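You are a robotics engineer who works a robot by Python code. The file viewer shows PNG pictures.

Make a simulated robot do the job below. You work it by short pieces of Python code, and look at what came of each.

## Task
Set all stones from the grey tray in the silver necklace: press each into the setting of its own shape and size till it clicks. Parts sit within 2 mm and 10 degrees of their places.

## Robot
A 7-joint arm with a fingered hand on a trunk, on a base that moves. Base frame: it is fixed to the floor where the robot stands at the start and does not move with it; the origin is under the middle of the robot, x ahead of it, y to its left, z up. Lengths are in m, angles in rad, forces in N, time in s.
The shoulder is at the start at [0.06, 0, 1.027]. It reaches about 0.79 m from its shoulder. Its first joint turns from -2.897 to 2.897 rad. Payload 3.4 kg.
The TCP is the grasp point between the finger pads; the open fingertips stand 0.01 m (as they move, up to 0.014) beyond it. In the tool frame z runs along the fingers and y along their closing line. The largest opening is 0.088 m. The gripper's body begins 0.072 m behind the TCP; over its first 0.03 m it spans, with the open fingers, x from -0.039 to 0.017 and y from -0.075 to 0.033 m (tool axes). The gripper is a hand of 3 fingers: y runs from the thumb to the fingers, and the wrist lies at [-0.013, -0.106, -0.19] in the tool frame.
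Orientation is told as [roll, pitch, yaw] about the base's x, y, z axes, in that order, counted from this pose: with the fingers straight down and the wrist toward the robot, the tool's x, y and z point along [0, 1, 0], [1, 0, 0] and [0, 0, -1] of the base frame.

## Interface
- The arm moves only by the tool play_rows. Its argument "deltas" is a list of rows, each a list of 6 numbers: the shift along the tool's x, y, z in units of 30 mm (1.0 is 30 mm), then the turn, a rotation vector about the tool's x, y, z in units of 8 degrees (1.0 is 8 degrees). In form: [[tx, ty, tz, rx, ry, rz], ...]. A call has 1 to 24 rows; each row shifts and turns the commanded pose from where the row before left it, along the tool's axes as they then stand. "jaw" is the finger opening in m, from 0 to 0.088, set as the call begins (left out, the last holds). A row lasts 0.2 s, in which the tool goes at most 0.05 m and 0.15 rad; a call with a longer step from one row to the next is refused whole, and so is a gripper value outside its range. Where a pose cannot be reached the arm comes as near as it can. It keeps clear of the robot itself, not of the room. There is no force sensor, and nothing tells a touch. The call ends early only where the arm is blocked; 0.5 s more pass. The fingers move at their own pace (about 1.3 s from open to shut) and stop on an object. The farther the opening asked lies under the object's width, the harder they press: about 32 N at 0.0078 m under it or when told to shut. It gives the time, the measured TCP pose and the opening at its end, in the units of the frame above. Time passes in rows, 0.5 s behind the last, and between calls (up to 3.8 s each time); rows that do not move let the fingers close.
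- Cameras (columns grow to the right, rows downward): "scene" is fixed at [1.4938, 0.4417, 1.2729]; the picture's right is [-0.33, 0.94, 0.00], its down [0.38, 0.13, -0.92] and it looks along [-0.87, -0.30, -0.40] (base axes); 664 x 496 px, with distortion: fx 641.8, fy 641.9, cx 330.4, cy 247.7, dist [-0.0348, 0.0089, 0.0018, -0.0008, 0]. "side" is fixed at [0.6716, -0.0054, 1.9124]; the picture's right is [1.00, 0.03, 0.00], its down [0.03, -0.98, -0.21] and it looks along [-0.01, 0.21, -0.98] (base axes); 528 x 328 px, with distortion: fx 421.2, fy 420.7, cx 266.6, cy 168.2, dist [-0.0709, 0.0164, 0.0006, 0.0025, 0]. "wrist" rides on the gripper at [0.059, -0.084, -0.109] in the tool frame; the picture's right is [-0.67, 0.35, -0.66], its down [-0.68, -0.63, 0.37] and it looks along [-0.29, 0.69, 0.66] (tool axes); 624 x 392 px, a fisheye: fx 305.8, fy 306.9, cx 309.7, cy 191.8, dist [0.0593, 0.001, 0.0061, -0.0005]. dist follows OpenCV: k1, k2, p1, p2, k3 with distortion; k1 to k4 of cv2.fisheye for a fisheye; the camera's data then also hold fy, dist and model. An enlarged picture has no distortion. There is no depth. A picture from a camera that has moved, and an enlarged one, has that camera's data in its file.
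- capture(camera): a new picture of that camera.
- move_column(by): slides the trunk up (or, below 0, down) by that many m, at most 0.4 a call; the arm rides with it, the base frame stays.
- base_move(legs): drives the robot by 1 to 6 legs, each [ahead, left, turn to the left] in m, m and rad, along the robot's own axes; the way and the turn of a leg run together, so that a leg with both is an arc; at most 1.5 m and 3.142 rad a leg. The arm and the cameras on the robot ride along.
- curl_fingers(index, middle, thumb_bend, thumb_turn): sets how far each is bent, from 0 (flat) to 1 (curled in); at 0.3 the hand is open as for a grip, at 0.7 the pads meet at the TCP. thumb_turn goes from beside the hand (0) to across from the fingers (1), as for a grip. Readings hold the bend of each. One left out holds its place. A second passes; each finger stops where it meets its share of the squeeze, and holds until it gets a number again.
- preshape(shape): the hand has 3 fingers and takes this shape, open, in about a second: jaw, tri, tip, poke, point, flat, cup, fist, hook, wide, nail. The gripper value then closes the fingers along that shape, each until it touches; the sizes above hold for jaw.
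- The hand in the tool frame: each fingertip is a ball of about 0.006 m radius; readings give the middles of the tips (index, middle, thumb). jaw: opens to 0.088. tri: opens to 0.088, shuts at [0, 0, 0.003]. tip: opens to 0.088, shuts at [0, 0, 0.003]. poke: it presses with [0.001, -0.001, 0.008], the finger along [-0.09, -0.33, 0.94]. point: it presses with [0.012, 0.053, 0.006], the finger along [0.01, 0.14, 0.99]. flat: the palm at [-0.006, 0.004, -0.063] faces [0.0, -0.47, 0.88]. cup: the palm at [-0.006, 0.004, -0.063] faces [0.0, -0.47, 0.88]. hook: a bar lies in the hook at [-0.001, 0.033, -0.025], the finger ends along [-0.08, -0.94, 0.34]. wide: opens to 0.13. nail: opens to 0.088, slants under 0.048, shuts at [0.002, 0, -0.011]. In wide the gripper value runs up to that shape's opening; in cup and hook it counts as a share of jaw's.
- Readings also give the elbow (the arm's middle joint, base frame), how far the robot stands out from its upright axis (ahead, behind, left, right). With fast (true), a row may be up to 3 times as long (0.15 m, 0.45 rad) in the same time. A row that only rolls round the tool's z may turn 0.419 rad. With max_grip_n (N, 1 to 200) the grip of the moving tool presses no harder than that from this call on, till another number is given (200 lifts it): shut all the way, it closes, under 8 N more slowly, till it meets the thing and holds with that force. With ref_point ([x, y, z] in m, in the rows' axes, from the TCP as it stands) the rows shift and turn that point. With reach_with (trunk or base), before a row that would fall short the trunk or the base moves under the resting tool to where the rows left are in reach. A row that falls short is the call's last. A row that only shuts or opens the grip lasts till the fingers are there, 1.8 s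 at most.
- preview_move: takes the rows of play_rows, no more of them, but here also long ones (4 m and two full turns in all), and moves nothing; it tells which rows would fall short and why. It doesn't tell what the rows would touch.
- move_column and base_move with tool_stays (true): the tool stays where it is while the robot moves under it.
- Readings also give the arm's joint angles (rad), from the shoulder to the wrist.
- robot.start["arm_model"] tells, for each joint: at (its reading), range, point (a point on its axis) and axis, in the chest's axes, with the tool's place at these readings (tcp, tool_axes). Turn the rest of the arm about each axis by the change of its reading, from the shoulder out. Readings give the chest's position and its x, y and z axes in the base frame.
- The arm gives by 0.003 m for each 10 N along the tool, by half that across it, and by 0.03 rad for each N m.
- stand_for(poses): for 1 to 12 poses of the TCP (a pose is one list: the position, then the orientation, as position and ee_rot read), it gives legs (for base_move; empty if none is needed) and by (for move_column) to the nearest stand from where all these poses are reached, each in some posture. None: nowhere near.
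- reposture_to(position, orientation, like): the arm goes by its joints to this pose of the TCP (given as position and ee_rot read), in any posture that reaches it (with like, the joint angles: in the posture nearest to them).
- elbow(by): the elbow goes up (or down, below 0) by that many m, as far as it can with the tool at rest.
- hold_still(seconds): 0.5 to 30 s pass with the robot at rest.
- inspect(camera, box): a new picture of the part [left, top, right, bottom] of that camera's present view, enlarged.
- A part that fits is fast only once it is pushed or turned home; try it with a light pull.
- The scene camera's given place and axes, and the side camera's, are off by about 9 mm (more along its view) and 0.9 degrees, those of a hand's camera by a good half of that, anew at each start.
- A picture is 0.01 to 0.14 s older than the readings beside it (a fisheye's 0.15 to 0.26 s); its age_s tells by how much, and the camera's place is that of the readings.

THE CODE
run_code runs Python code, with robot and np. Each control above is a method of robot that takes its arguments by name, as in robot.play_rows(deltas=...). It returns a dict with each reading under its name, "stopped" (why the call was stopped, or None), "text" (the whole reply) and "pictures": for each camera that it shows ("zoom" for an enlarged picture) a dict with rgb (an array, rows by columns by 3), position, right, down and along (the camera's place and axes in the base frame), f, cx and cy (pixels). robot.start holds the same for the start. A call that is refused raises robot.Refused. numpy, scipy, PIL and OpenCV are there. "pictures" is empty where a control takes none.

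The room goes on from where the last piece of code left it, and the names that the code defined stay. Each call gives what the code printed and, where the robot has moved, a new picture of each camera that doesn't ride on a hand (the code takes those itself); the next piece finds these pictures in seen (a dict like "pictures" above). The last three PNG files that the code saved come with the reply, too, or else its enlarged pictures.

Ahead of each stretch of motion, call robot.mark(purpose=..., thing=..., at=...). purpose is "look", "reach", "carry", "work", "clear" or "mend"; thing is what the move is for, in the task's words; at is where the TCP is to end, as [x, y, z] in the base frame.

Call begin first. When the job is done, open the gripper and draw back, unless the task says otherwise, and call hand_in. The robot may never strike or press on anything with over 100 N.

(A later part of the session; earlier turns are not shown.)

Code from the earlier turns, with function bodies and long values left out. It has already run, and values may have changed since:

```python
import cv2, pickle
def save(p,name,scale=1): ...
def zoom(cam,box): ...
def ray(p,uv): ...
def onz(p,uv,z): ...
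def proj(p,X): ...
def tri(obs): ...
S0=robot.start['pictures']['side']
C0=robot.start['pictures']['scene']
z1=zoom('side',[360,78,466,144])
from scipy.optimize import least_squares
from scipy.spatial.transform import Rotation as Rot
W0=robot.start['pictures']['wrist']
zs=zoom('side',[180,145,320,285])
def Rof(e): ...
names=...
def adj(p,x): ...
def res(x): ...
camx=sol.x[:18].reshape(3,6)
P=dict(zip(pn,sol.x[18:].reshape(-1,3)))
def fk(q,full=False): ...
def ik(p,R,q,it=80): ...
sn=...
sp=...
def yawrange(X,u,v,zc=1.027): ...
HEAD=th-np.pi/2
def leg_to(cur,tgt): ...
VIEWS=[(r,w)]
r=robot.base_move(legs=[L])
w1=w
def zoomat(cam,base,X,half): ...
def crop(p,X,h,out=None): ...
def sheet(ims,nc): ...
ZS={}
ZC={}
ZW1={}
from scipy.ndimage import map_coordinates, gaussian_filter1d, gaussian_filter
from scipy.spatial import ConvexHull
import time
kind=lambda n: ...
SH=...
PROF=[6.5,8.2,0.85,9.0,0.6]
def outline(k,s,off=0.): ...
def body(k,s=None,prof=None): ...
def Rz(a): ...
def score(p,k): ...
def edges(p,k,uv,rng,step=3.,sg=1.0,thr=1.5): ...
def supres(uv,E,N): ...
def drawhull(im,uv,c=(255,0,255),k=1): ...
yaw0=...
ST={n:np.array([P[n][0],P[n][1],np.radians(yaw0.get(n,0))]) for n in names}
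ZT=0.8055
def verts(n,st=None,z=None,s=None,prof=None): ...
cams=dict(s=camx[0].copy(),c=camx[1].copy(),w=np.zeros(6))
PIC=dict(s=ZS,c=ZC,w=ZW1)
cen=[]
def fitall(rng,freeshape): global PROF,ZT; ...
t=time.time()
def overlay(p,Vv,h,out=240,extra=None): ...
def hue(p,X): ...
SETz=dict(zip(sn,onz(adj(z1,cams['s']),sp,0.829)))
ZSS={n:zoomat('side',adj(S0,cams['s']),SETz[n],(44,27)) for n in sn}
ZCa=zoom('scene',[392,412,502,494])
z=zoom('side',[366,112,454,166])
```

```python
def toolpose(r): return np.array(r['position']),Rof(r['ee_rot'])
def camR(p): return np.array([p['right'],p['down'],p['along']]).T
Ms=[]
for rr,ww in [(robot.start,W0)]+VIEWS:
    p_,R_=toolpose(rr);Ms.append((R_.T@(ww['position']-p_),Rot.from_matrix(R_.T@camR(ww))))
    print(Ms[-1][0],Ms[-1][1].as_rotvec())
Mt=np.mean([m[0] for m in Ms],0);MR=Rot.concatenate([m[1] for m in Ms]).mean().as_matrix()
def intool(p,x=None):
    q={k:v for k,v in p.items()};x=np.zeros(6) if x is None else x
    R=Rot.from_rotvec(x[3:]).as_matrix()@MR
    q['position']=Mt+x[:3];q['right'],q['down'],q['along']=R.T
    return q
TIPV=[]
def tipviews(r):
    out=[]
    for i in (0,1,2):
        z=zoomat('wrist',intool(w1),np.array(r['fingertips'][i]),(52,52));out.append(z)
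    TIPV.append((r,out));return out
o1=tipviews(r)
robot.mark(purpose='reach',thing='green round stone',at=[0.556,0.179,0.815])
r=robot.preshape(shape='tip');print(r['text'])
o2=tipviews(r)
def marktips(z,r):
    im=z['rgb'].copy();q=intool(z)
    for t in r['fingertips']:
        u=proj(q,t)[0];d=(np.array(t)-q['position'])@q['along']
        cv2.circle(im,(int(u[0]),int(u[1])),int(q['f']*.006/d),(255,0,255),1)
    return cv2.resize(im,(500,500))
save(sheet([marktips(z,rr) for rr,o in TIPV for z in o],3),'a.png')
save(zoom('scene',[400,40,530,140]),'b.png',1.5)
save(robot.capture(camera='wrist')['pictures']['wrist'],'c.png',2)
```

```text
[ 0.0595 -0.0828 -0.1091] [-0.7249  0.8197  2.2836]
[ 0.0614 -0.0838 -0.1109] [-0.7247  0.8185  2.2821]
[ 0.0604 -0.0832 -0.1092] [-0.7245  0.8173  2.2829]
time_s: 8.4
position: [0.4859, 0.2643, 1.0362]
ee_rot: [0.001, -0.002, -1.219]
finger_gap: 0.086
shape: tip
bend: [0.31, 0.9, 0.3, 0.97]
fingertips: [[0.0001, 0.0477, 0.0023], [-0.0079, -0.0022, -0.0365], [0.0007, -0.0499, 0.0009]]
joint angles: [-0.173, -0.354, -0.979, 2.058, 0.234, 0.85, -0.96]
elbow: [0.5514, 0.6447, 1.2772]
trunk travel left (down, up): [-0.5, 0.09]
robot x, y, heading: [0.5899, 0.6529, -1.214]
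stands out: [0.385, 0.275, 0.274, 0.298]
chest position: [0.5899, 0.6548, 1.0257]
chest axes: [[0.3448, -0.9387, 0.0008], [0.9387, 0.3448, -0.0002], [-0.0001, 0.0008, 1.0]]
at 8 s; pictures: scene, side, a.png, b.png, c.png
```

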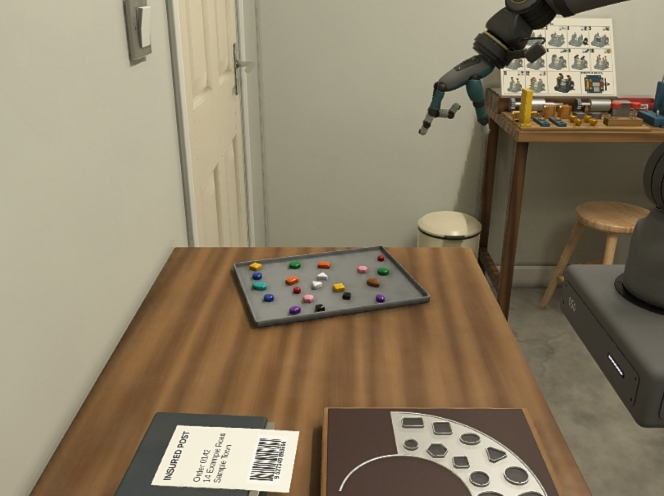

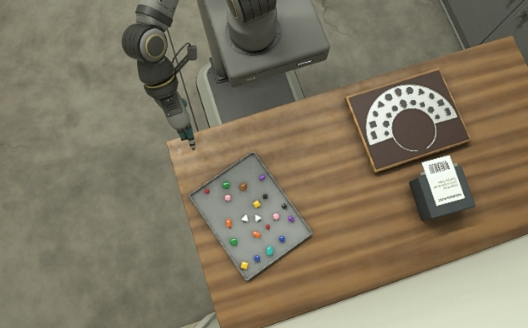

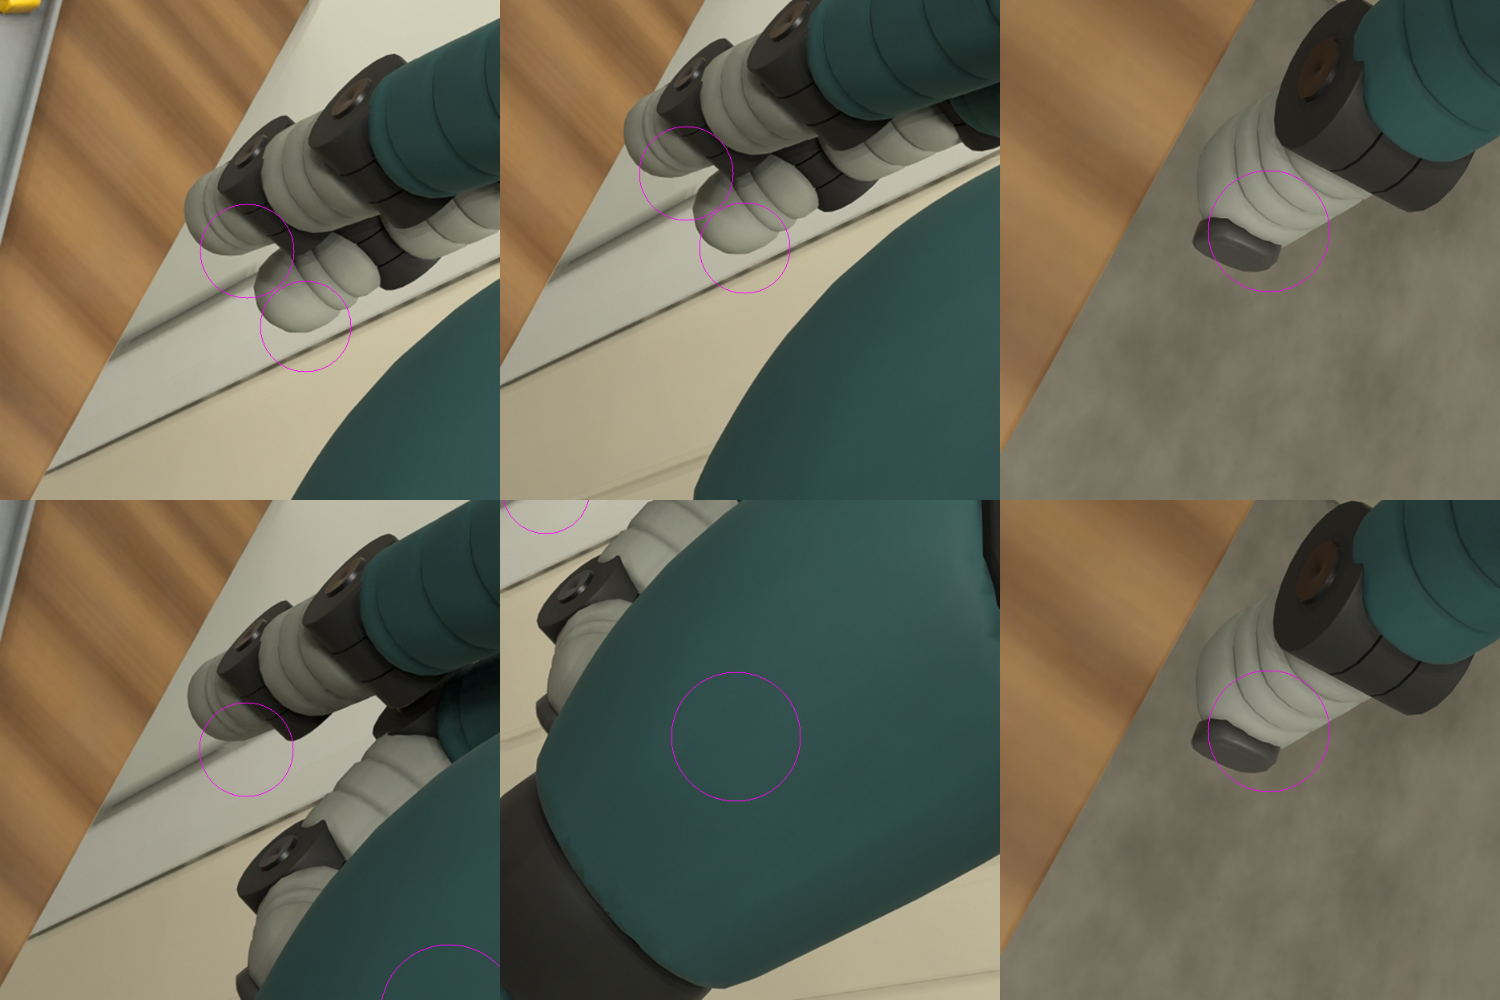

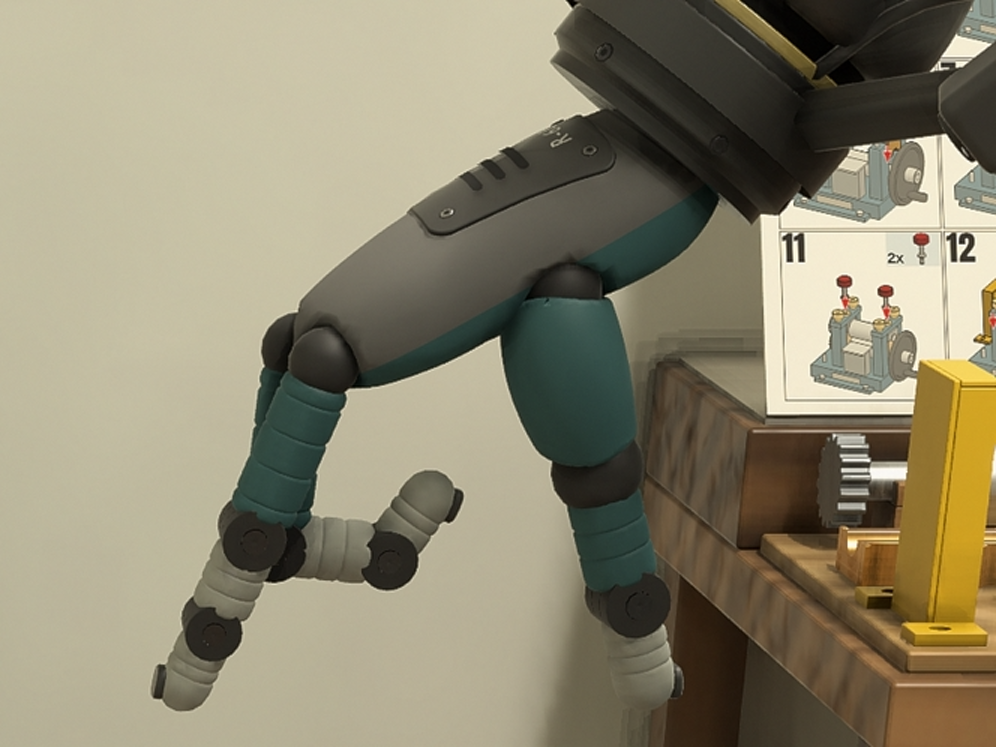

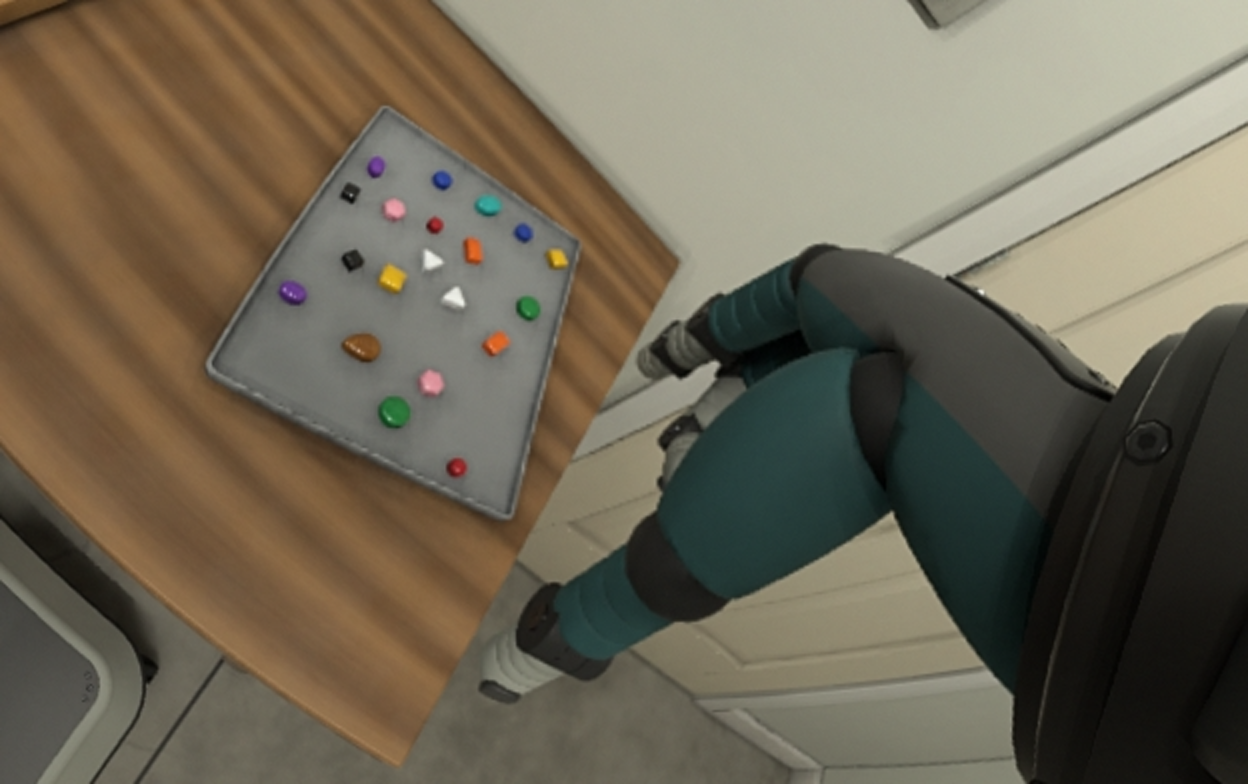

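```python
SK=dict(rect='orange',sq='yellow',oval='purple',tri='white',green='green',drop='brown',red='red',hex='pink',black='black',blue='blue',teal='teal')
skind=lambda n:SK[n.rstrip('LR')]
SYM=dict(orange=180,yellow=90,purple=180,white=120,green=0,brown=360,red=0,pink=60,black=90,blue=0,teal=180)
d=SETz['rectR']-SETz['rectL'];NA=np.arctan2(d[1],d[0]);print(np.degrees(NA))
SYAW=dict(orange=90,yellow=0,purple=90,white=90,green=0,brown=-90,red=0,pink=0,black=0,blue=0,teal=90)
ctr=(SETz['rectR']+SETz['rectL'])/2
LAY={n:(Rz(-NA)@(SETz[n]-ctr))[:2] for n in sn}
def lum(p):
    if '_L' not in p: p['_L']=cv2.cvtColor(p['rgb'].astype(np.float32)/255,cv2.COLOR_RGB2Lab)[...,0]
    return p['_L']
def dense(o,step=0.0006):
    e=np.roll(o,-1,0)-o;l=np.linalg.norm(e,axis=1);cl=np.r_[0,np.cumsum(l)];t=np.arange(step/2,cl[-1],step);i=np.searchsorted(cl,t,side='right')-1
    return o[i]+e[i]*((t-cl[i])/l[i])[:,None],np.c_[e[i,1],-e[i,0]]/l[i,None]
ROFF=1.3
def ringlocal(n,off=None):
    k=skind(n);q,nn=dense(outline(k,SH[k],ROFF if off is None else off));R=Rz(np.radians(SYAW[k]))
    return np.c_[q,np.zeros(len(q))]@R.T,np.c_[nn,np.zeros(len(q))]@R.T
def ridge(p,X,Nw,rng,wmm=0.3,thr=3.,near=0.15):
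    v=p['position']-X;v[:,2]=0;v/=np.linalg.norm(v,axis=1,keepdims=True)
    uv=proj(p,X);t=np.cross([0,0,1.],Nw);tu=proj(p,X+t*1e-4)-uv;tu/=np.linalg.norm(tu,axis=1,keepdims=True)
    nu=np.c_[tu[:,1],-tu[:,0]];nu*=np.sign(((proj(p,X+Nw*1e-4)-uv)*nu).sum(1))[:,None]
    ppm=p['f']/np.mean((X-p['position'])@p['along'])/1000;sg=max(0.9,wmm*ppm)
    R=rng*ppm;d=np.arange(-R-4*sg,R+4*sg,0.25);L=lum(p);val=0
    for o in(-1,0,1):
        xy=uv[:,None]+nu[:,None]*d[None,:,None]+tu[:,None]*o;val=val+map_coordinates(L,[xy[...,1],xy[...,0]],order=1,mode='nearest')/3
    g=-gaussian_filter1d(val,sg*4,axis=1,order=2)*(sg*4)**2;g[:,np.abs(d)>R]=-99
    j=g.argmax(1);gm=g[np.arange(len(j)),j];H,W=L.shape;m=R+4*sg
    ok=(gm>thr)&(np.abs(d[j])<R-.3)&((v*Nw).sum(1)>near)&(uv[:,0]>m)&(uv[:,1]>m)&(uv[:,0]<W-m)&(uv[:,1]<H-m)
    return ok,uv+nu*d[j][:,None],nu,ppm
NP=np.r_[ctr,NA]
def setring(n,NPx=None,lay=None,doff=0):
    x=NP if NPx is None else NPx;q,nn=RL[n];l=LAY[n] if lay is None else lay
    return (q+nn*doff+np.r_[l,0])@Rz(x[3]).T+x[:3],nn@Rz(x[3]).T
RL={n:ringlocal(n) for n in sn}
for rng in(1.5,0.8,0.6):
    for n in sn:
        p=adj(ZSS[n],cams['s']);X,Nw=setring(n);ok,e,nu,ppm=ridge(p,X,Nw,rng,near=-0.2)
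        s=least_squares(lambda l:((proj(p,setring(n,lay=l)[0])-e)*nu).sum(1)[ok],LAY[n],loss='cauchy',f_scale=.5,x_scale=1e-3);LAY[n]=s.x
for n in sn: print(n,LAY[n]*1000)
ims=[]
for n in sn:
    p=adj(ZSS[n],cams['s']);ims.append(overlay(p,setring(n)[0],42))
save(sheet(ims,5),'a.png')
```

```text
20.31160051330393
rectL [-109.9248    0.2238]
sqL [-100.7972   29.8237]
ovalL [-83.7959  55.81  ]
triL [-60.5802  76.2257]
greenL [-31.3784  89.472 ]
drop [ 0.2012 94.1707]
greenR [31.7274 89.4062]
triR [60.8873 76.0856]
ovalR [84.4011 55.6878]
sqR [101.2212  29.7268]
rectR [110.3495  -0.125 ]
redL [-75.1545  -5.3395]
hexL [-66.4925  19.7508]
blackL [-49.9471  40.2528]
blueL [-27.156   53.8286]
teal [ 0.2704 58.945 ]
blueR [27.4808 53.8072]
blackR [50.305  40.1193]
hexR [66.9342 19.6986]
redR [75.6765 -5.2711]
at 8 s; pictures: a.png
```

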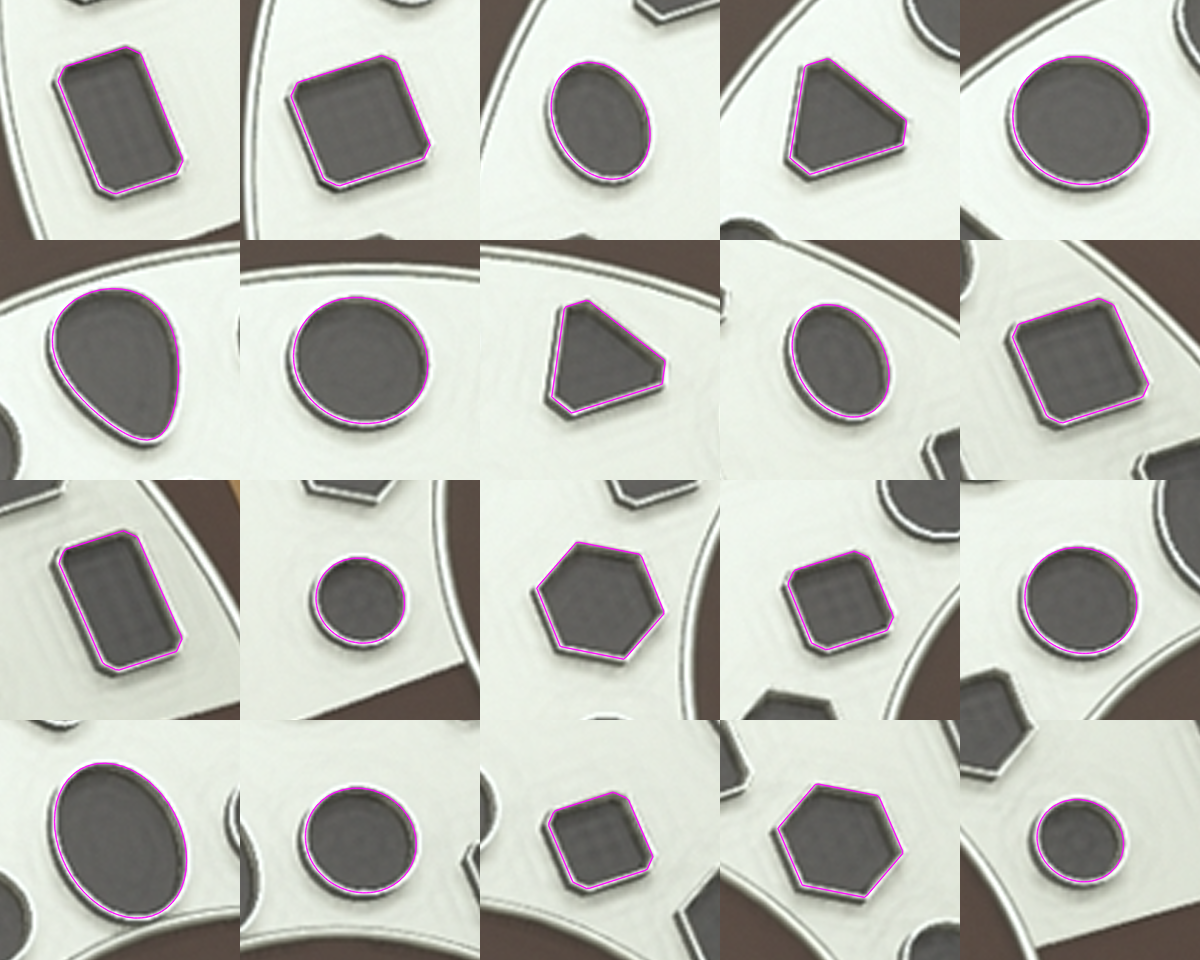

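```python
TRAYC=onz(adj(zs,cams['s']),[(273,17),(124,118),(257,316),(409,205)],ZT+0.008)[:,:2]
print(TRAYC)
CH=np.array(r['chest position']);CHR=np.array(r['chest axes']).T
wrap=lambda a,m=360:(a+m/2)%m-m/2
HD=np.degrees(HEAD)
def polydist(o,c): return -cv2.pointPolygonTest((o*1000).astype(np.float32),(float(c[0]*1000),float(c[1]*1000)),True)
def wout(n): return outline(kind(n),SH[kind(n)])@Rz(ST[n][2])[:2,:2].T+ST[n][:2]
def setpose(n):
    return (Rz(NP[3])@np.r_[LAY[n],0]+NP[:3]),NP[3]+np.radians(SYAW[skind(n)])
def sout(n):
    c,a=setpose(n);k=skind(n);return outline(k,SH[k])@Rz(a)[:2,:2].T+c[:2]
PHI=dict(orange=[90,270],yellow=[0,90,180,270],black=[0,90,180,270],pink=list(range(0,360,60)),purple=[90,270],teal=[90,270],white=list(range(0,360,60)),brown=[90,270])
for k in('red','green','blue'):PHI[k]=list(range(0,360,10))
def pinch(k,phi):
    # centre of the pinch in the stone's frame, and width
    o=outline(k,SH[k]);d=np.array([np.cos(np.radians(phi)),np.sin(np.radians(phi))]);a,b=(o@d).max(),(o@d).min()
    c=d*(a+b)/2
    if k=='brown': c=c+np.array([o[o[:,1].argmax(),0]+0.0003,0])
    return c,a-b
def wristdist(X,yaw):
    wv=np.r_[X[:2],X[2]]+Rof([0,0,np.radians(yaw)])@np.array([-0.013,-0.106,-0.19]);return np.linalg.norm(wv-(CH+CHR@[0.0607,0,0]))
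def clear_tray(n,phi,left,extra=0.004):
    k=kind(n);c,wd=pinch(k,phi);a=ST[n][2]+np.radians(phi);d=np.array([np.cos(a),np.sin(a)]);C=ST[n][:2]+Rz(ST[n][2])[:2,:2]@c;m=99
    for s in(1,-1):
        b=C+s*d*(wd/2+extra+0.0075)
        m=min([m,-polydist(TRAYC,b)-2-6.5]+[polydist(wout(o),b)-6.5 for o in left if o!=n])
    return m
def clear_neck(s,phi,done,extra=0.002):
    k=skind(s);c,wd=pinch(k,phi);X,a0=setpose(s);a=a0+np.radians(phi);d=np.array([np.cos(a),np.sin(a)]);C=X[:2]+Rz(a0)[:2,:2]@c;m=99
    for sg in(1,-1):
        b=C+sg*d*(wd/2+extra+0.007);m=min([m]+[polydist(sout(o),b)-6.5 for o in done if o!=s])
    return m
def options(n,s,left,done):
    k=kind(n);out=[];X,a0=setpose(s)
    for phi in PHI[k]:
        y1=wrap(np.degrees(ST[n][2])+phi-HD);d1=wristdist(np.r_[ST[n][:2],0.815],y1+HD);c1=clear_tray(n,phi,left)
        if not(-105<y1<60) or d1>0.56 or c1<1.5: continue
        for ph2 in ([phi+j for j in range(0,360,SYM[k])] if SYM[k] else PHI[k]):
            y2=wrap(np.degrees(a0)+ph2-HD);d2=wristdist(X,y2+HD);c2=clear_neck(s,ph2,done)
            if not(-45<y2<100) or d2>0.56 or c2<1.5: continue
            cost=(abs(y1+15)+abs(y2-25)+0.5*abs(y2-y1-30))/30+max(0,5-c1)+max(0,4-c2)+max(0,d1-.52)*60+max(0,d2-.52)*60
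            out.append((round(cost,1),phi,ph2%360,round(y1),round(y2),round(d1,3),round(d2,3),round(c1,1),round(c2,1)))
    return sorted(out)
for n in names:
    for s in sn:
        if skind(s)==kind(n): print(n,s,options(n,s,names,[x for x in sn if not(s=='drop' and 'green' in x) and not(s=='teal' and 'blue' in x)])[:1])
```

```text
[[ 0.6251  0.2689]
 [ 0.4632  0.1464]
 [ 0.6219 -0.0627]
 [ 0.7838  0.0614]]
red1 redL [(np.float64(3.2), 220, 300, -70, 30, np.float64(0.361), np.float64(0.348), 5.6, 5.1)]
red1 redR [(np.float64(4.2), 220, 240, -70, -30, np.float64(0.361), np.float64(0.527), 5.6, 5.0)]
green1 greenL [(np.float64(1.5), 250, 290, -40, 20, np.float64(0.317), np.float64(0.312), 5.5, 4.0)]
green1 greenR [(np.float64(1.5), 250, 290, -40, 20, np.float64(0.317), np.float64(0.365), 5.5, 6.7)]
brown drop []
purple1 ovalL [(np.float64(4.1), 270, 270, 25, 90, np.float64(0.334), np.float64(0.357), 9.7, 8.2)]
purple1 ovalR [(np.float64(4.1), 270, 270, 25, 90, np.float64(0.334), np.float64(0.45), 9.7, 8.2)]
pink1 hexL [(np.float64(1.9), 300, 300, 25, 30, np.float64(0.41), np.float64(0.332), 5.4, 7.8)]
pink1 hexR [(np.float64(4.1), 300, 0, 25, 90, np.float64(0.41), np.float64(0.466), 5.4, 3.9)]
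black1 blackL [(np.float64(2.6), 270, 270, -14, 0, np.float64(0.344), np.float64(0.349), 7.2, 2.5)]
black1 blackR [(np.float64(2.6), 270, 270, -14, 0, np.float64(0.344), np.float64(0.431), 7.2, 2.6)]
yellow1 sqL [(np.float64(4.0), 270, 0, 18, 90, np.float64(0.395), np.float64(0.375), 10.3, 4.9)]
yellow1 sqR [(np.float64(4.0), 270, 0, 18, 90, np.float64(0.395), np.float64(0.481), 10.3, 4.9)]
black2 blackL [(np.float64(4.4), 270, 270, 22, 0, np.float64(0.402), np.float64(0.349), 5.7, 2.5)]
black2 blackR [(np.float64(4.4), 270, 270, 22, 0, np.float64(0.402), np.float64(0.431), 5.7, 2.6)]
orange1 rectL [(np.float64(7.7), 90, 270, -101, 90, np.float64(0.492), np.float64(0.4), 11.7, 8.6)]
orange1 rectR [(np.float64(7.7), 90, 270, -101, 90, np.float64(0.492), np.float64(0.509), 11.7, 8.4)]
white1 triL [(np.float64(1.6), 180, 180, -34, 0, np.float64(0.4), np.float64(0.318), 15.2, 10.1)]
white1 triR [(np.float64(1.6), 180, 180, -34, 0, np.float64(0.4), np.float64(0.422), 15.2, 10.1)]
white2 triL [(np.float64(3.4), 300, 180, 13, 0, np.float64(0.424), np.float64(0.318), 4.0, 10.1)]
white2 triR [(np.float64(3.4), 300, 180, 13, 0, np.float64(0.424), np.float64(0.422), 4.0, 10.1)]
pink2 hexL [(np.float64(1.7), 300, 300, 20, 30, np.float64(0.425), np.float64(0.332), 15.4, 7.8)]
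pink2 hexR [(np.float64(3.9), 240, 240, -40, -30, np.float64(0.407), np.float64(0.506), 4.1, 7.8)]
purple2 ovalL []
purple2 ovalR []
red2 redL [(np.float64(0.5), 280, 300, -10, 30, np.float64(0.423), np.float64(0.348), 9.0, 5.1)]
red2 redR [(np.float64(2.5), 280, 340, -10, 70, np.float64(0.423), np.float64(0.463), 9.0, 5.7)]
orange2 rectL [(np.float64(5.1), 270, 270, -48, 90, np.float64(0.451), np.float64(0.4), 8.4, 8.6)]
orange2 rectR [(np.float64(5.1), 270, 270, -48, 90, np.float64(0.451), np.float64(0.509), 8.4, 8.4)]
blue1 blueL [(np.float64(0.5), 280, 290, -10, 20, np.float64(0.457), np.float64(0.337), 6.9, 3.8)]
blue1 blueR [(np.float64(0.3), 280, 290, -10, 20, np.float64(0.457), np.float64(0.38), 6.9, 4.8)]
green2 greenL [(np.float64(0.4), 280, 290, -10, 20, np.float64(0.467), np.float64(0.312), 8.5, 4.0)]
green2 greenR [(np.float64(0.3), 280, 290, -10, 20, np.float64(0.467), np.float64(0.365), 8.5, 6.7)]
teal teal []
blue2 blueL [(np.float64(0.7), 270, 290, -20, 20, np.float64(0.5), np.float64(0.337), 6.3, 3.8)]
blue2 blueR [(np.float64(0.5), 270, 290, -20, 20, np.float64(0.5), np.float64(0.38), 6.3, 4.8)]
yellow2 sqL []
yellow2 sqR []
at 8 s; pictures: none, as the robot has not moved
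```

```python
import random
PHI.update(orange=[0,90,180,270],purple=[0,90,180,270],teal=[0,90,180,270])
for k in('red','green','blue'):PHI[k]=list(range(0,360,15))
PEN=lambda k,phi:(dict(orange=0.7,purple=3,teal=3).get(k,0) if phi%180==0 else 0)
PT_={};PN_={}
for n in names:
    k=kind(n)
    for phi in PHI[k]:
        y1=wrap(np.degrees(ST[n][2])+phi-HD);d1=wristdist(np.r_[ST[n][:2],0.815],y1+HD)
        if not(-105<y1<70) or d1>0.56: continue
        c0=clear_tray(n,phi,[],0.003);PT_[n,phi]=(y1,d1,c0,{o:c for o in names if o!=n for c in [clear_tray(n,phi,[o],0.003)] if c<min(c0,7)})
for s in sn:
    k=skind(s);X,a0=setpose(s)
    for phi in PHI[k]:
        y2=wrap(np.degrees(a0)+phi-HD);d2=wristdist(X,y2+HD)
        if not(-100<y2<100) or d2>0.56: continue
        PN_[s,phi]=(y2,d2,99,{o:c for o in sn if o!=s for c in [clear_neck(s,phi,[o])] if c<6})
def bestopt(n,s,left,done):
    k=kind(n);best=(99,)
    for phi in PHI[k]:
        if (n,phi) not in PT_: continue
        y1,d1,c1,cl=PT_[n,phi];c1=min([c1]+[c for o,c in cl.items() if o in left])
        a=abs(y1+15)/30+max(0,6-c1)+3*max(0,2-c1)+max(0,d1-.52)*60+PEN(k,phi)
        if a>best[0]: continue
        for ph2 in ([(phi+j)%360 for j in range(0,360,SYM[k])] if SYM[k] else PHI[k]):
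            if (s,ph2) not in PN_: continue
            y2,d2,c2,cl=PN_[s,ph2];c2=min([c2]+[c for o,c in cl.items() if o in done])
            cost=a+(abs(y2-25)+0.5*abs(y2-y1-30))/30+max(0,5-c2)+3*max(0,2-c2)+max(0,d2-.52)*60
            if cost<best[0]: best=(cost,phi,ph2,y1,y2,d1,d2,c1,c2)
    return best
def evalplan(pl):
    left=set(names);done=set();out=[]
    for n,s in pl:
        left.discard(n);out.append(bestopt(n,s,left,done));done.add(s)
    return sum(o[0] for o in out),out
free=list(sn);pl=[]
for n in ['yellow1']+[x for x in names if x!='yellow1']:
    s=[x for x in free if skind(x)==kind(n)][0];free.remove(s);pl.append((n,s))
random.seed(1);cur=evalplan(pl)[0];t=time.time();it=0
while time.time()-t<25:
    q=list(pl);it+=1
    if random.random()<.8: q.insert(random.randrange(20),q.pop(random.randrange(20)))
    else:
        i=random.randrange(20);j=[j for j in range(20) if j!=i and kind(q[j][0])==kind(q[i][0])]
        if not j: continue
        j=j[0];q[i],q[j]=(q[i][0],q[j][1]),(q[j][0],q[i][1])
    c=evalplan(q)[0]
    if c<cur+0.5*(1-(time.time()-t)/22)*-np.log(random.random()) or c<=cur: pl,cur=q,c
print(it,cur)
for (n,s),o in zip(pl,evalplan(pl)[1]): print(n,s,np.round(o,2))
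```

```text
39969 101.52497168431293
yellow2 sqL [ 39.2  270.   270.   -30.85   0.14   0.52   0.32  -6.46  99.  ]
purple1 ovalL [  4.09 270.   270.    25.16  90.14   0.33   0.36   9.79  99.  ]
black2 blackR [  2.95 270.   270.    22.4    0.14   0.4    0.43   6.61  99.  ]
white1 triR [  1.55 180.   180.   -34.43   0.14   0.4    0.42  63.54  99.  ]
orange1 rectR [  1.99 180.   180.   -10.65   0.14   0.42   0.5   25.04  99.  ]
blue2 blueR [  0.59 270.   285.   -20.17  15.14   0.5    0.39   7.11  99.  ]
black1 blackL [  1.15 270.   270.   -13.61   0.14   0.34   0.35  26.6   99.  ]
orange2 rectL [  5.1  270.   270.   -48.49  90.14   0.45   0.4   62.2   99.  ]
purple2 ovalR [  6.3    0.   180.    29.41   0.14   0.44   0.45   9.97  99.  ]
pink1 hexL [  2.05 300.   300.    24.84  30.14   0.41   0.33   5.86  99.  ]
yellow1 sqR [  3.97 270.     0.    17.95  90.14   0.39   0.48  64.32  99.  ]
red1 redR [  4.56 225.   285.   -65.17  15.14   0.36   0.46   4.28  99.  ]
teal teal [ 11.22 180.   180.   -25.     0.14   0.48   0.38   1.26  99.  ]
brown drop [  8.22 270.   270.    37.94 -89.86   0.39   0.51  34.03  99.  ]
white2 triL [  2.48 300.   180.    13.15   0.14   0.42   0.32  82.17  99.  ]
green1 greenR [  1.34 255.   285.   -35.17  15.14   0.32   0.37   8.94   5.53]
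blue1 blueL [  0.59 285.   300.    -5.17  30.14   0.46   0.33   7.13  99.  ]
red2 redL [  0.59 285.   300.    -5.16  30.14   0.43   0.35  55.7    5.05]
green2 greenL [  0.59 285.   300.    -5.17  30.14   0.47   0.31  10.54   5.88]
pink2 hexR [  3.   240.   240.   -40.23 -29.86   0.41   0.51  27.05  99.  ]
at 8 s; pictures: none, as the robot has not moved
```

```python
from scipy.interpolate import CubicSpline, PchipInterpolator
from scipy.spatial.transform import Slerp
CMD=[np.array(r['position']),Rof(r['ee_rot'])]
LOG=[]
def rows_for(poses,start=None):
    p,R=CMD if start is None else start;rows=[]
    for p2,R2 in poses:
        rows.append([float(v) for v in np.r_[R.T@(p2-p)/0.03,Rot.from_matrix(R.T@R2).as_rotvec()/np.radians(8)]]);p,R=p2,R2
    return rows
def play(poses,quiet=False,**kw):
    global r
    r=robot.play_rows(deltas=rows_for(poses),**kw)
    CMD[0],CMD[1]=np.array(poses[-1][0]),np.array(poses[-1][1])
    p,R=toolpose(r);LOG.append((CMD[0].copy(),CMD[1].copy(),r))
    extra={k:v for k,v in r.items() if k not in robot.start and k!='pictures'}
    if not quiet or r['stopped'] or extra: print('t',r['time_s'],'pos',p,'err mm',np.round((p-CMD[0])*1000,1),'rot mrad',np.round(Rot.from_matrix(R@CMD[1].T).as_rotvec()*1000),'gap',r['finger_gap'],'tips',r['fingertips'][0],r['fingertips'][2],r['stopped'] or '',extra or '')
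    return r
def Ry(yaw): return Rof([0,0,np.radians(yaw)])
def ease(n,a=0.25,b=0.35):
    t=np.linspace(0,1,401);v=np.minimum(1,np.minimum(t/a+0.05,(1-t)/b+0.03));s=np.r_[0,np.cumsum((v[1:]+v[:-1])/2)];s/=s[-1]
    return np.interp(np.arange(1,n+1)/n,t,s)
def curve(ctrl,R1,vmax=0.047,wmax=0.14,nmin=2,r0=0.0,r1=1.0):
    # Bezier curve from the commanded pose through control points, turning on the way
    C=np.array([CMD[0]]+[np.array(c,float) for c in ctrl]);t=np.linspace(0,1,300)[:,None,None];B=np.repeat(C[None],300,0)
    while B.shape[1]>1: B=B[:,:-1]*(1-t)+B[:,1:]*t
    B=B[:,0];L=np.r_[0,np.cumsum(np.linalg.norm(np.diff(B,axis=0),axis=1))]+np.arange(300)*1e-12
    rv=Rot.from_matrix(R1@CMD[1].T).as_rotvec()
    for n in range(nmin,49):
        s=ease(n);Pp=np.array([np.interp(s*L[-1],L,B[:,i]) for i in range(3)]).T;f=np.clip((s-r0)/(r1-r0),0,1)
        if np.linalg.norm(np.diff(np.vstack([C[0],Pp]),axis=0),axis=1).max()<=vmax and np.diff(np.r_[0,f]).max()*np.linalg.norm(rv)<=wmax: break
    return [(Pp[i],Rot.from_rotvec(rv*f[i]).as_matrix()@CMD[1]) for i in range(n)]
n='orange1';yw=np.degrees(ST[n][2])+180
tgt=np.r_[ST[n][:2],0.895]
ps_=curve([np.r_[tgt[:2],0.97],tgt],Ry(yw));print(len(ps_),robot.preview_move(deltas=rows_for(ps_))['text'])
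robot.mark(purpose='reach',thing='orange rectangular stone',at=[float(tgt[0]),float(tgt[1]),0.815])
play(ps_,jaw=0.028)
w=robot.capture(camera='wrist')['pictures']['wrist'];save(w,'a.png',2);print(r['joint angles'],r['trunk travel left (down, up)'])
```

```text
8 every row is in reach
fingertips at the last pose, as now bent (base frame): [[0.577, 0.032, 0.893], [0.561, 0.081, 0.931], [0.561, 0.128, 0.894]]
t 10.5 pos [0.5694 0.0805 0.8953] err mm [1.3 1.3 0.3] rot mrad [1. 2. 6.] gap 0.0229 tips [0.0, 0.0191, 0.004] [-0.0001, -0.019, 0.0013]  {"joints allow a turn about the tool's z of": [2.269, -1.571]}
[-0.122, 0.642, -0.826, 1.719, 1.269, 0.639, -1.225] [-0.5, 0.09]
at 10 s; pictures: scene, side, a.png
```

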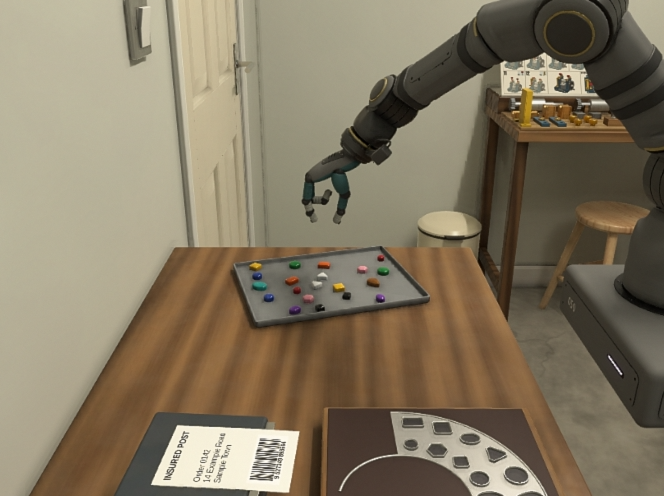

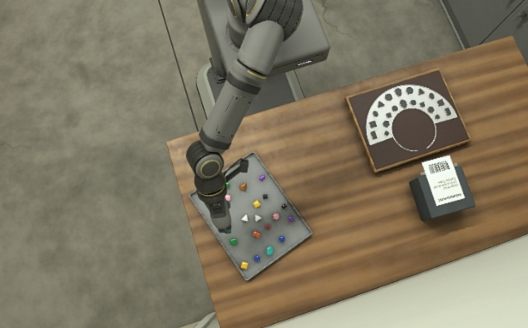

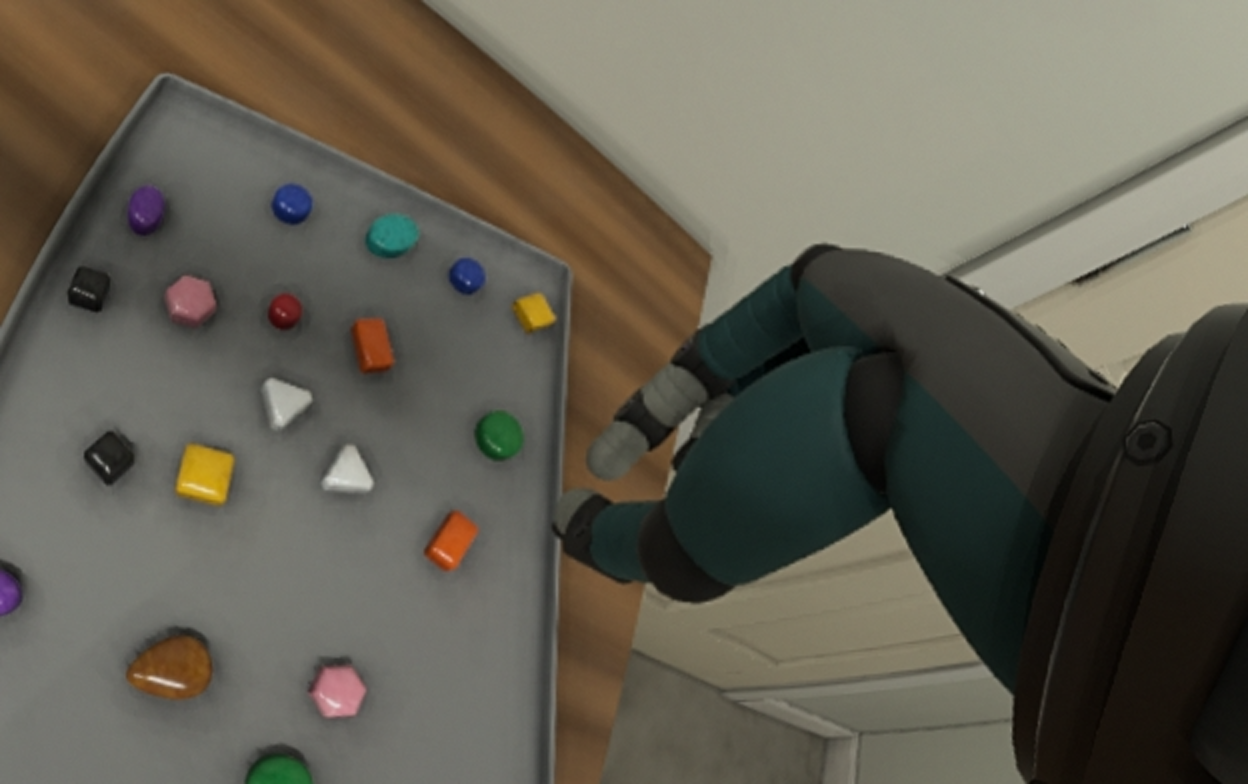

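```python
w2=w;r2=r
o3=tipviews(r)
p_,R_=toolpose(r);print(R_.T@(w['position']-p_),Rot.from_matrix(R_.T@camR(w)).as_rotvec())
zt2=zoomat('scene',adj(C0,cams['c']),p_+[0,0,0.01],(55,41));save(zt2,'a.png',2)
print(proj(adj(zt2,cams['c']),p_+np.array(r['fingertips'])@R_.T)*2, zt2['f']*2/((p_-zt2['position'])@zt2['along'])/1000)
save(sheet([marktips(o3[0],r),marktips(o3[2],r)],2),'b.png',1.4)
ZW2={n:zoomat('wrist',w2,np.r_[ST[n][:2],0.81],(52,52)) for n in names if n not in('red1','green1','purple1')}
save(sheet([crop(ZW2[n],np.r_[ST[n][:2],0.81],200,240) for n in ZW2],6),'c.png')
```

```text
[ 0.058  -0.0825 -0.1085] [-0.7229  0.8204  2.2859]
[[526.8255 585.6764]
 [697.5206 263.5393]
 [802.6394 584.8296]] 7.300437939505623
at 10 s; pictures: a.png, b.png, c.png
```

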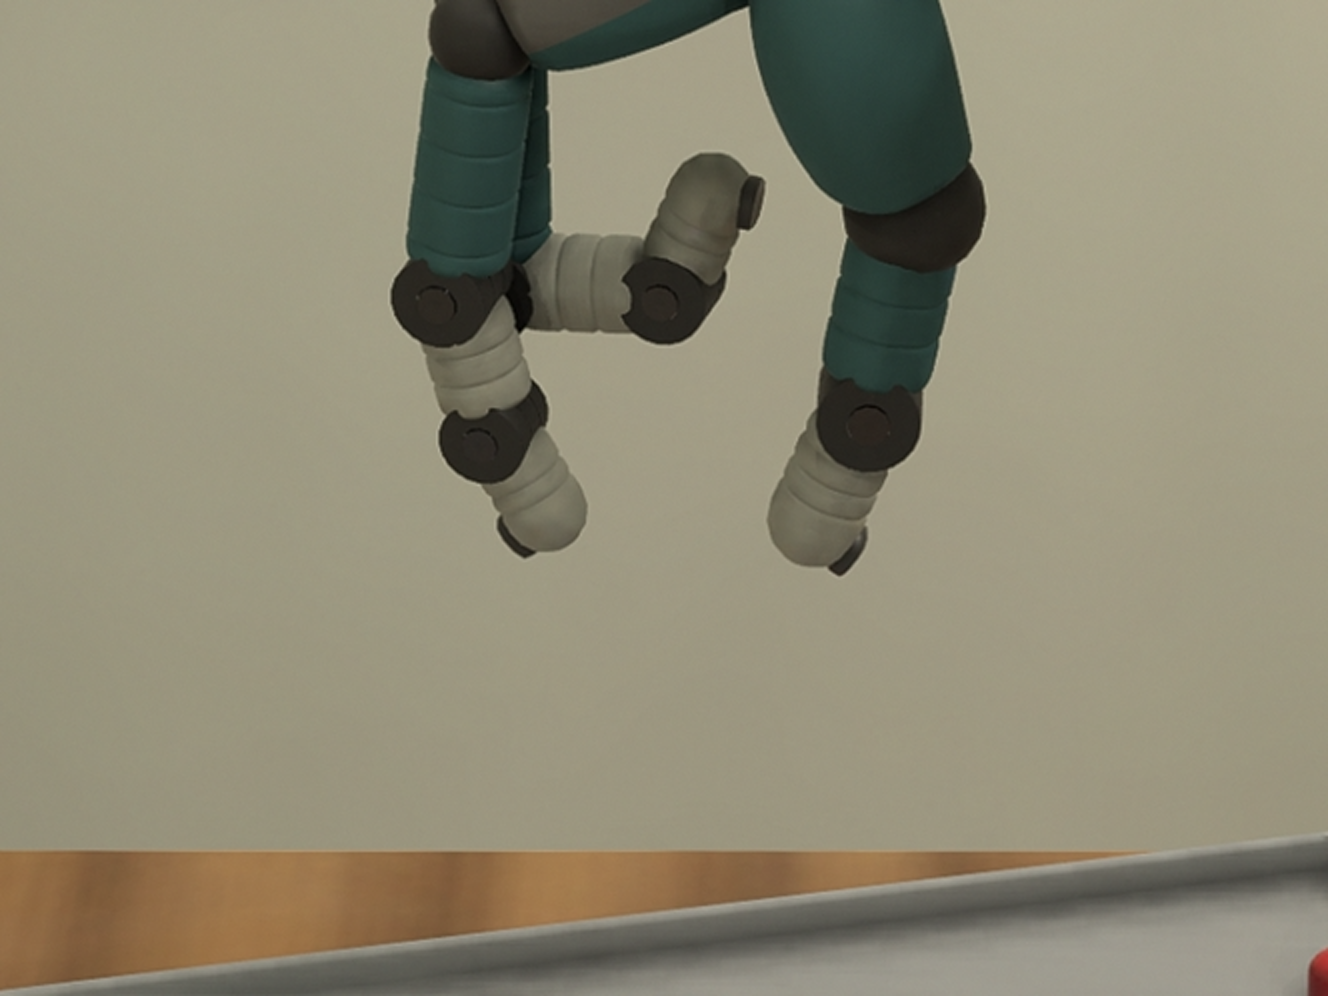

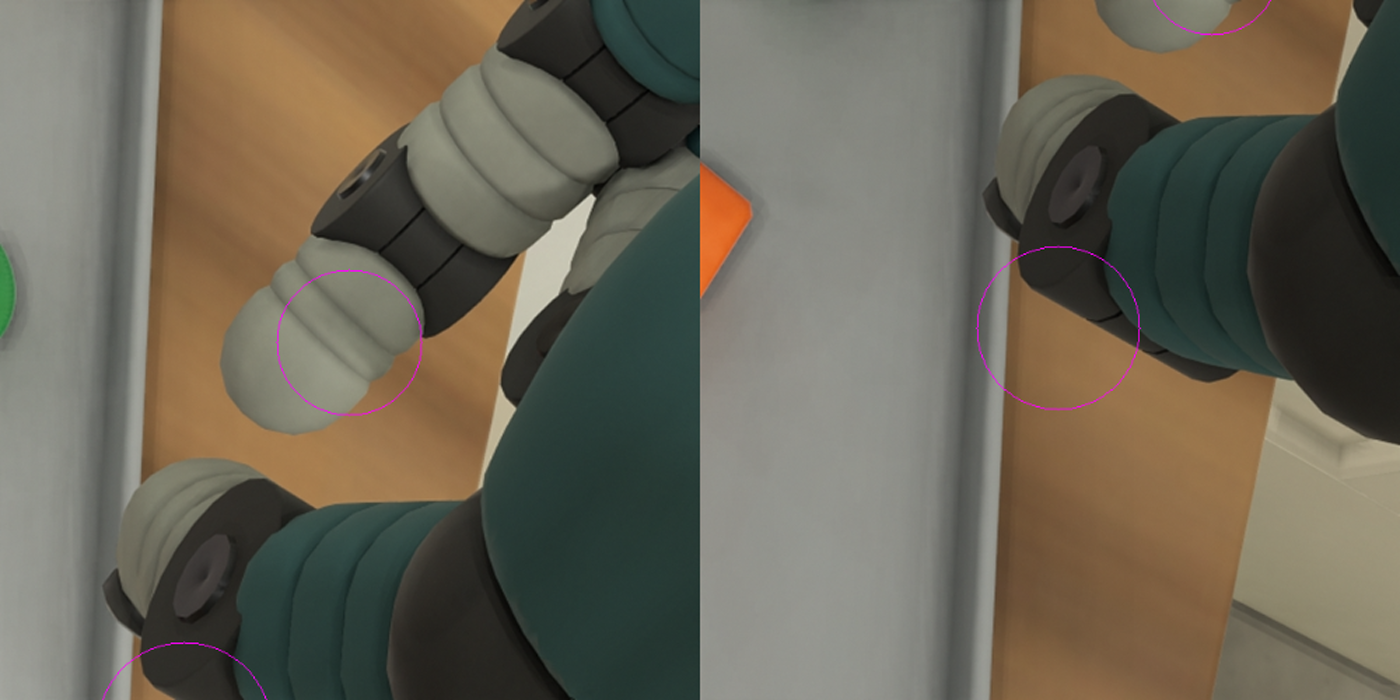

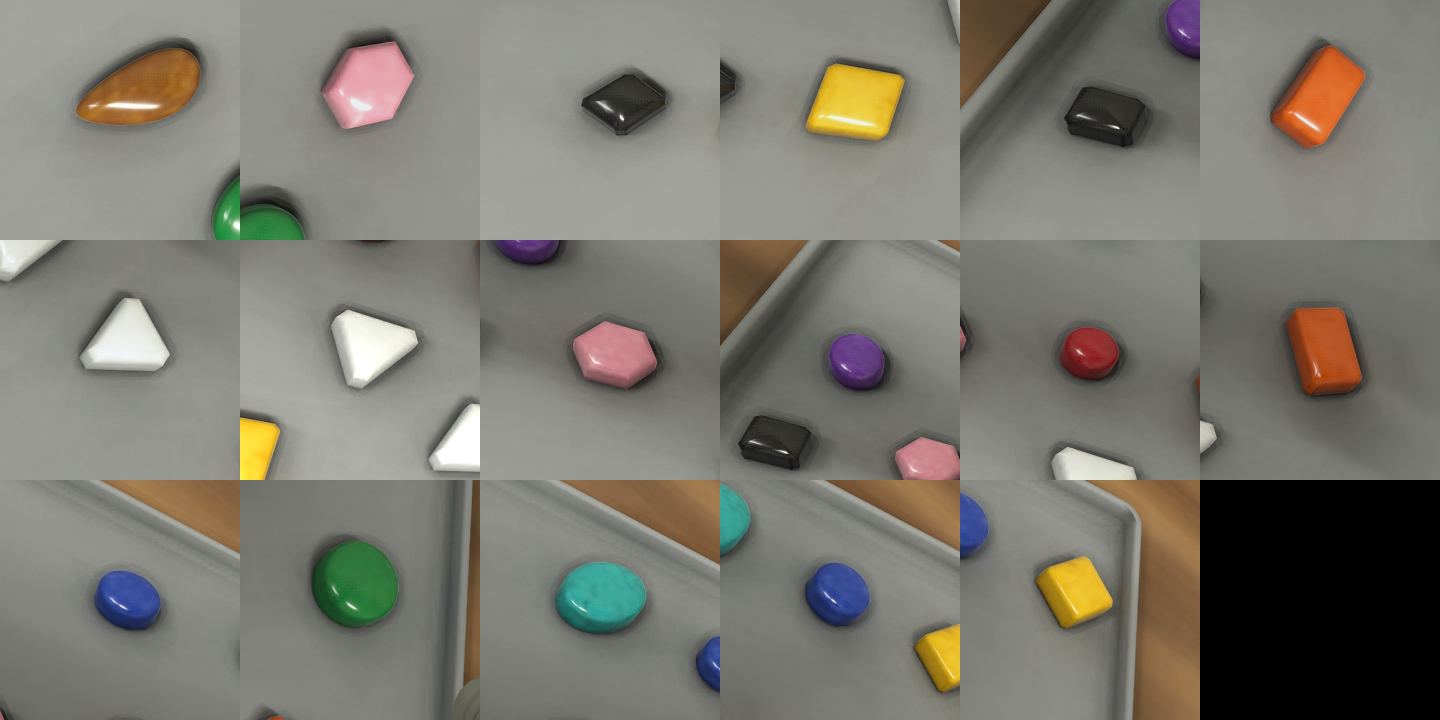

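```python
c=robot.capture(camera='wrist');print(c['text']);print({k:v for k,v in c.items() if k not in('text','pictures')});print(r['text'])
print(c['pictures']['wrist']['position'],w2['position'])
print({k:v for k,v in o3[0].items() if k!='rgb'})
```

```text
taken
{'stopped': None, 'taken': ''}
time_s: 10.5
position: [0.5694, 0.0805, 0.8953]
ee_rot: [-0.002, 0.001, -1.399]
finger_gap: 0.0229
shape: tip
bend: [0.58, 0.93, 0.59, 1.0]
fingertips: [[0.0, 0.0191, 0.004], [-0.0082, -0.0032, -0.0407], [-0.0001, -0.019, 0.0013]]
joint angles: [-0.122, 0.642, -0.826, 1.719, 1.269, 0.639, -1.225]
elbow: [0.6671, 0.4313, 1.2222]
joints allow a turn about the tool's z of: [2.269, -1.571]
trunk travel left (down, up): [-0.5, 0.09]
robot x, y, heading: [0.5899, 0.6528, -1.214]
stands out: [0.572, 0.275, 0.274, 0.271]
chest position: [0.5902, 0.6541, 1.0257]
chest axes: [[0.3448, -0.9387, 0.0001], [0.9387, 0.3448, -0.0002], [0.0002, 0.0002, 1.0]]
[0.6127 0.1716 1.0038] [0.6127 0.1716 1.0038]
{'position': array([0.6127, 0.1716, 1.0038]), 'right': array([-0.6022, -0.4572,  0.6545]), 'down': array([-0.7817,  0.5043, -0.367 ]), 'along': array([-0.1623, -0.7327, -0.661 ]), 'f': 1779.2, 'cx': 293.2, 'cy': 101.9, 'age_s': 0.232}
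at 10 s; pictures: none, as the robot has not moved
```

```python
a=c['pictures']['wrist']['rgb'];print(np.abs(a.astype(int)-w2['rgb']).mean())
z=zoom('wrist',[250,190,354,294]);zt3=zoomat('scene',adj(C0,cams['c']),p_+[0,0,0.01],(55,41))
save(np.hstack([z['rgb'][:496],zt3['rgb'][:496]]),'a.png')
```

```text
9.232468548316763
at 10 s; pictures: a.png
```

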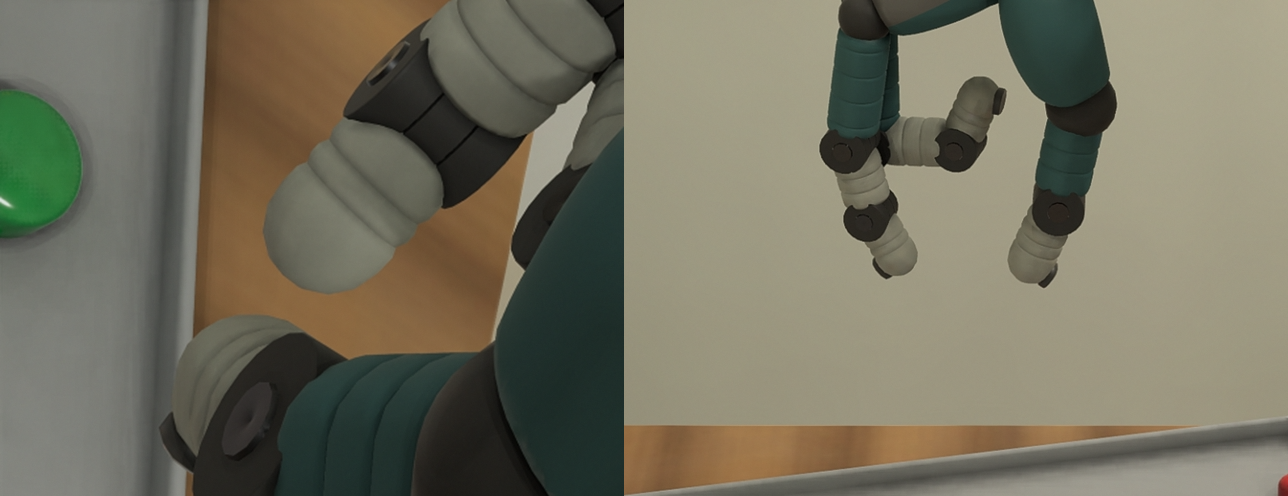

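```python
r=robot.hold_still(seconds=0.5);print(r['text'])
z=zoom('wrist',[250,190,354,294]);zt3=zoomat('scene',adj(C0,cams['c']),p_+[0,0,0.01],(55,41))
print(z['position'],z['along'])
save(np.hstack([z['rgb'][:496],zt3['rgb'][:496]]),'a.png')
```

```text
time_s: 11.0
position: [0.5693, 0.0806, 0.8953]
ee_rot: [-0.002, -0.001, -1.399]
finger_gap: 0.0259
shape: tip
bend: [0.57, 0.93, 0.58, 1.0]
fingertips: [[0.0002, 0.0208, 0.0046], [-0.0082, -0.0032, -0.0407], [0.0006, -0.021, 0.0023]]
joint angles: [-0.122, 0.642, -0.826, 1.719, 1.269, 0.637, -1.227]
elbow: [0.6664, 0.4325, 1.2244]
trunk travel left (down, up): [-0.5, 0.09]
robot x, y, heading: [0.5899, 0.6528, -1.214]
stands out: [0.573, 0.275, 0.274, 0.271]
chest position: [0.5902, 0.6541, 1.0257]
chest axes: [[0.3448, -0.9387, 0.0001], [0.9387, 0.3448, -0.0003], [0.0002, 0.0002, 1.0]]
[0.6126 0.1717 1.0037] [-0.1625 -0.7332 -0.6604]
at 11 s; pictures: scene, side, a.png
```

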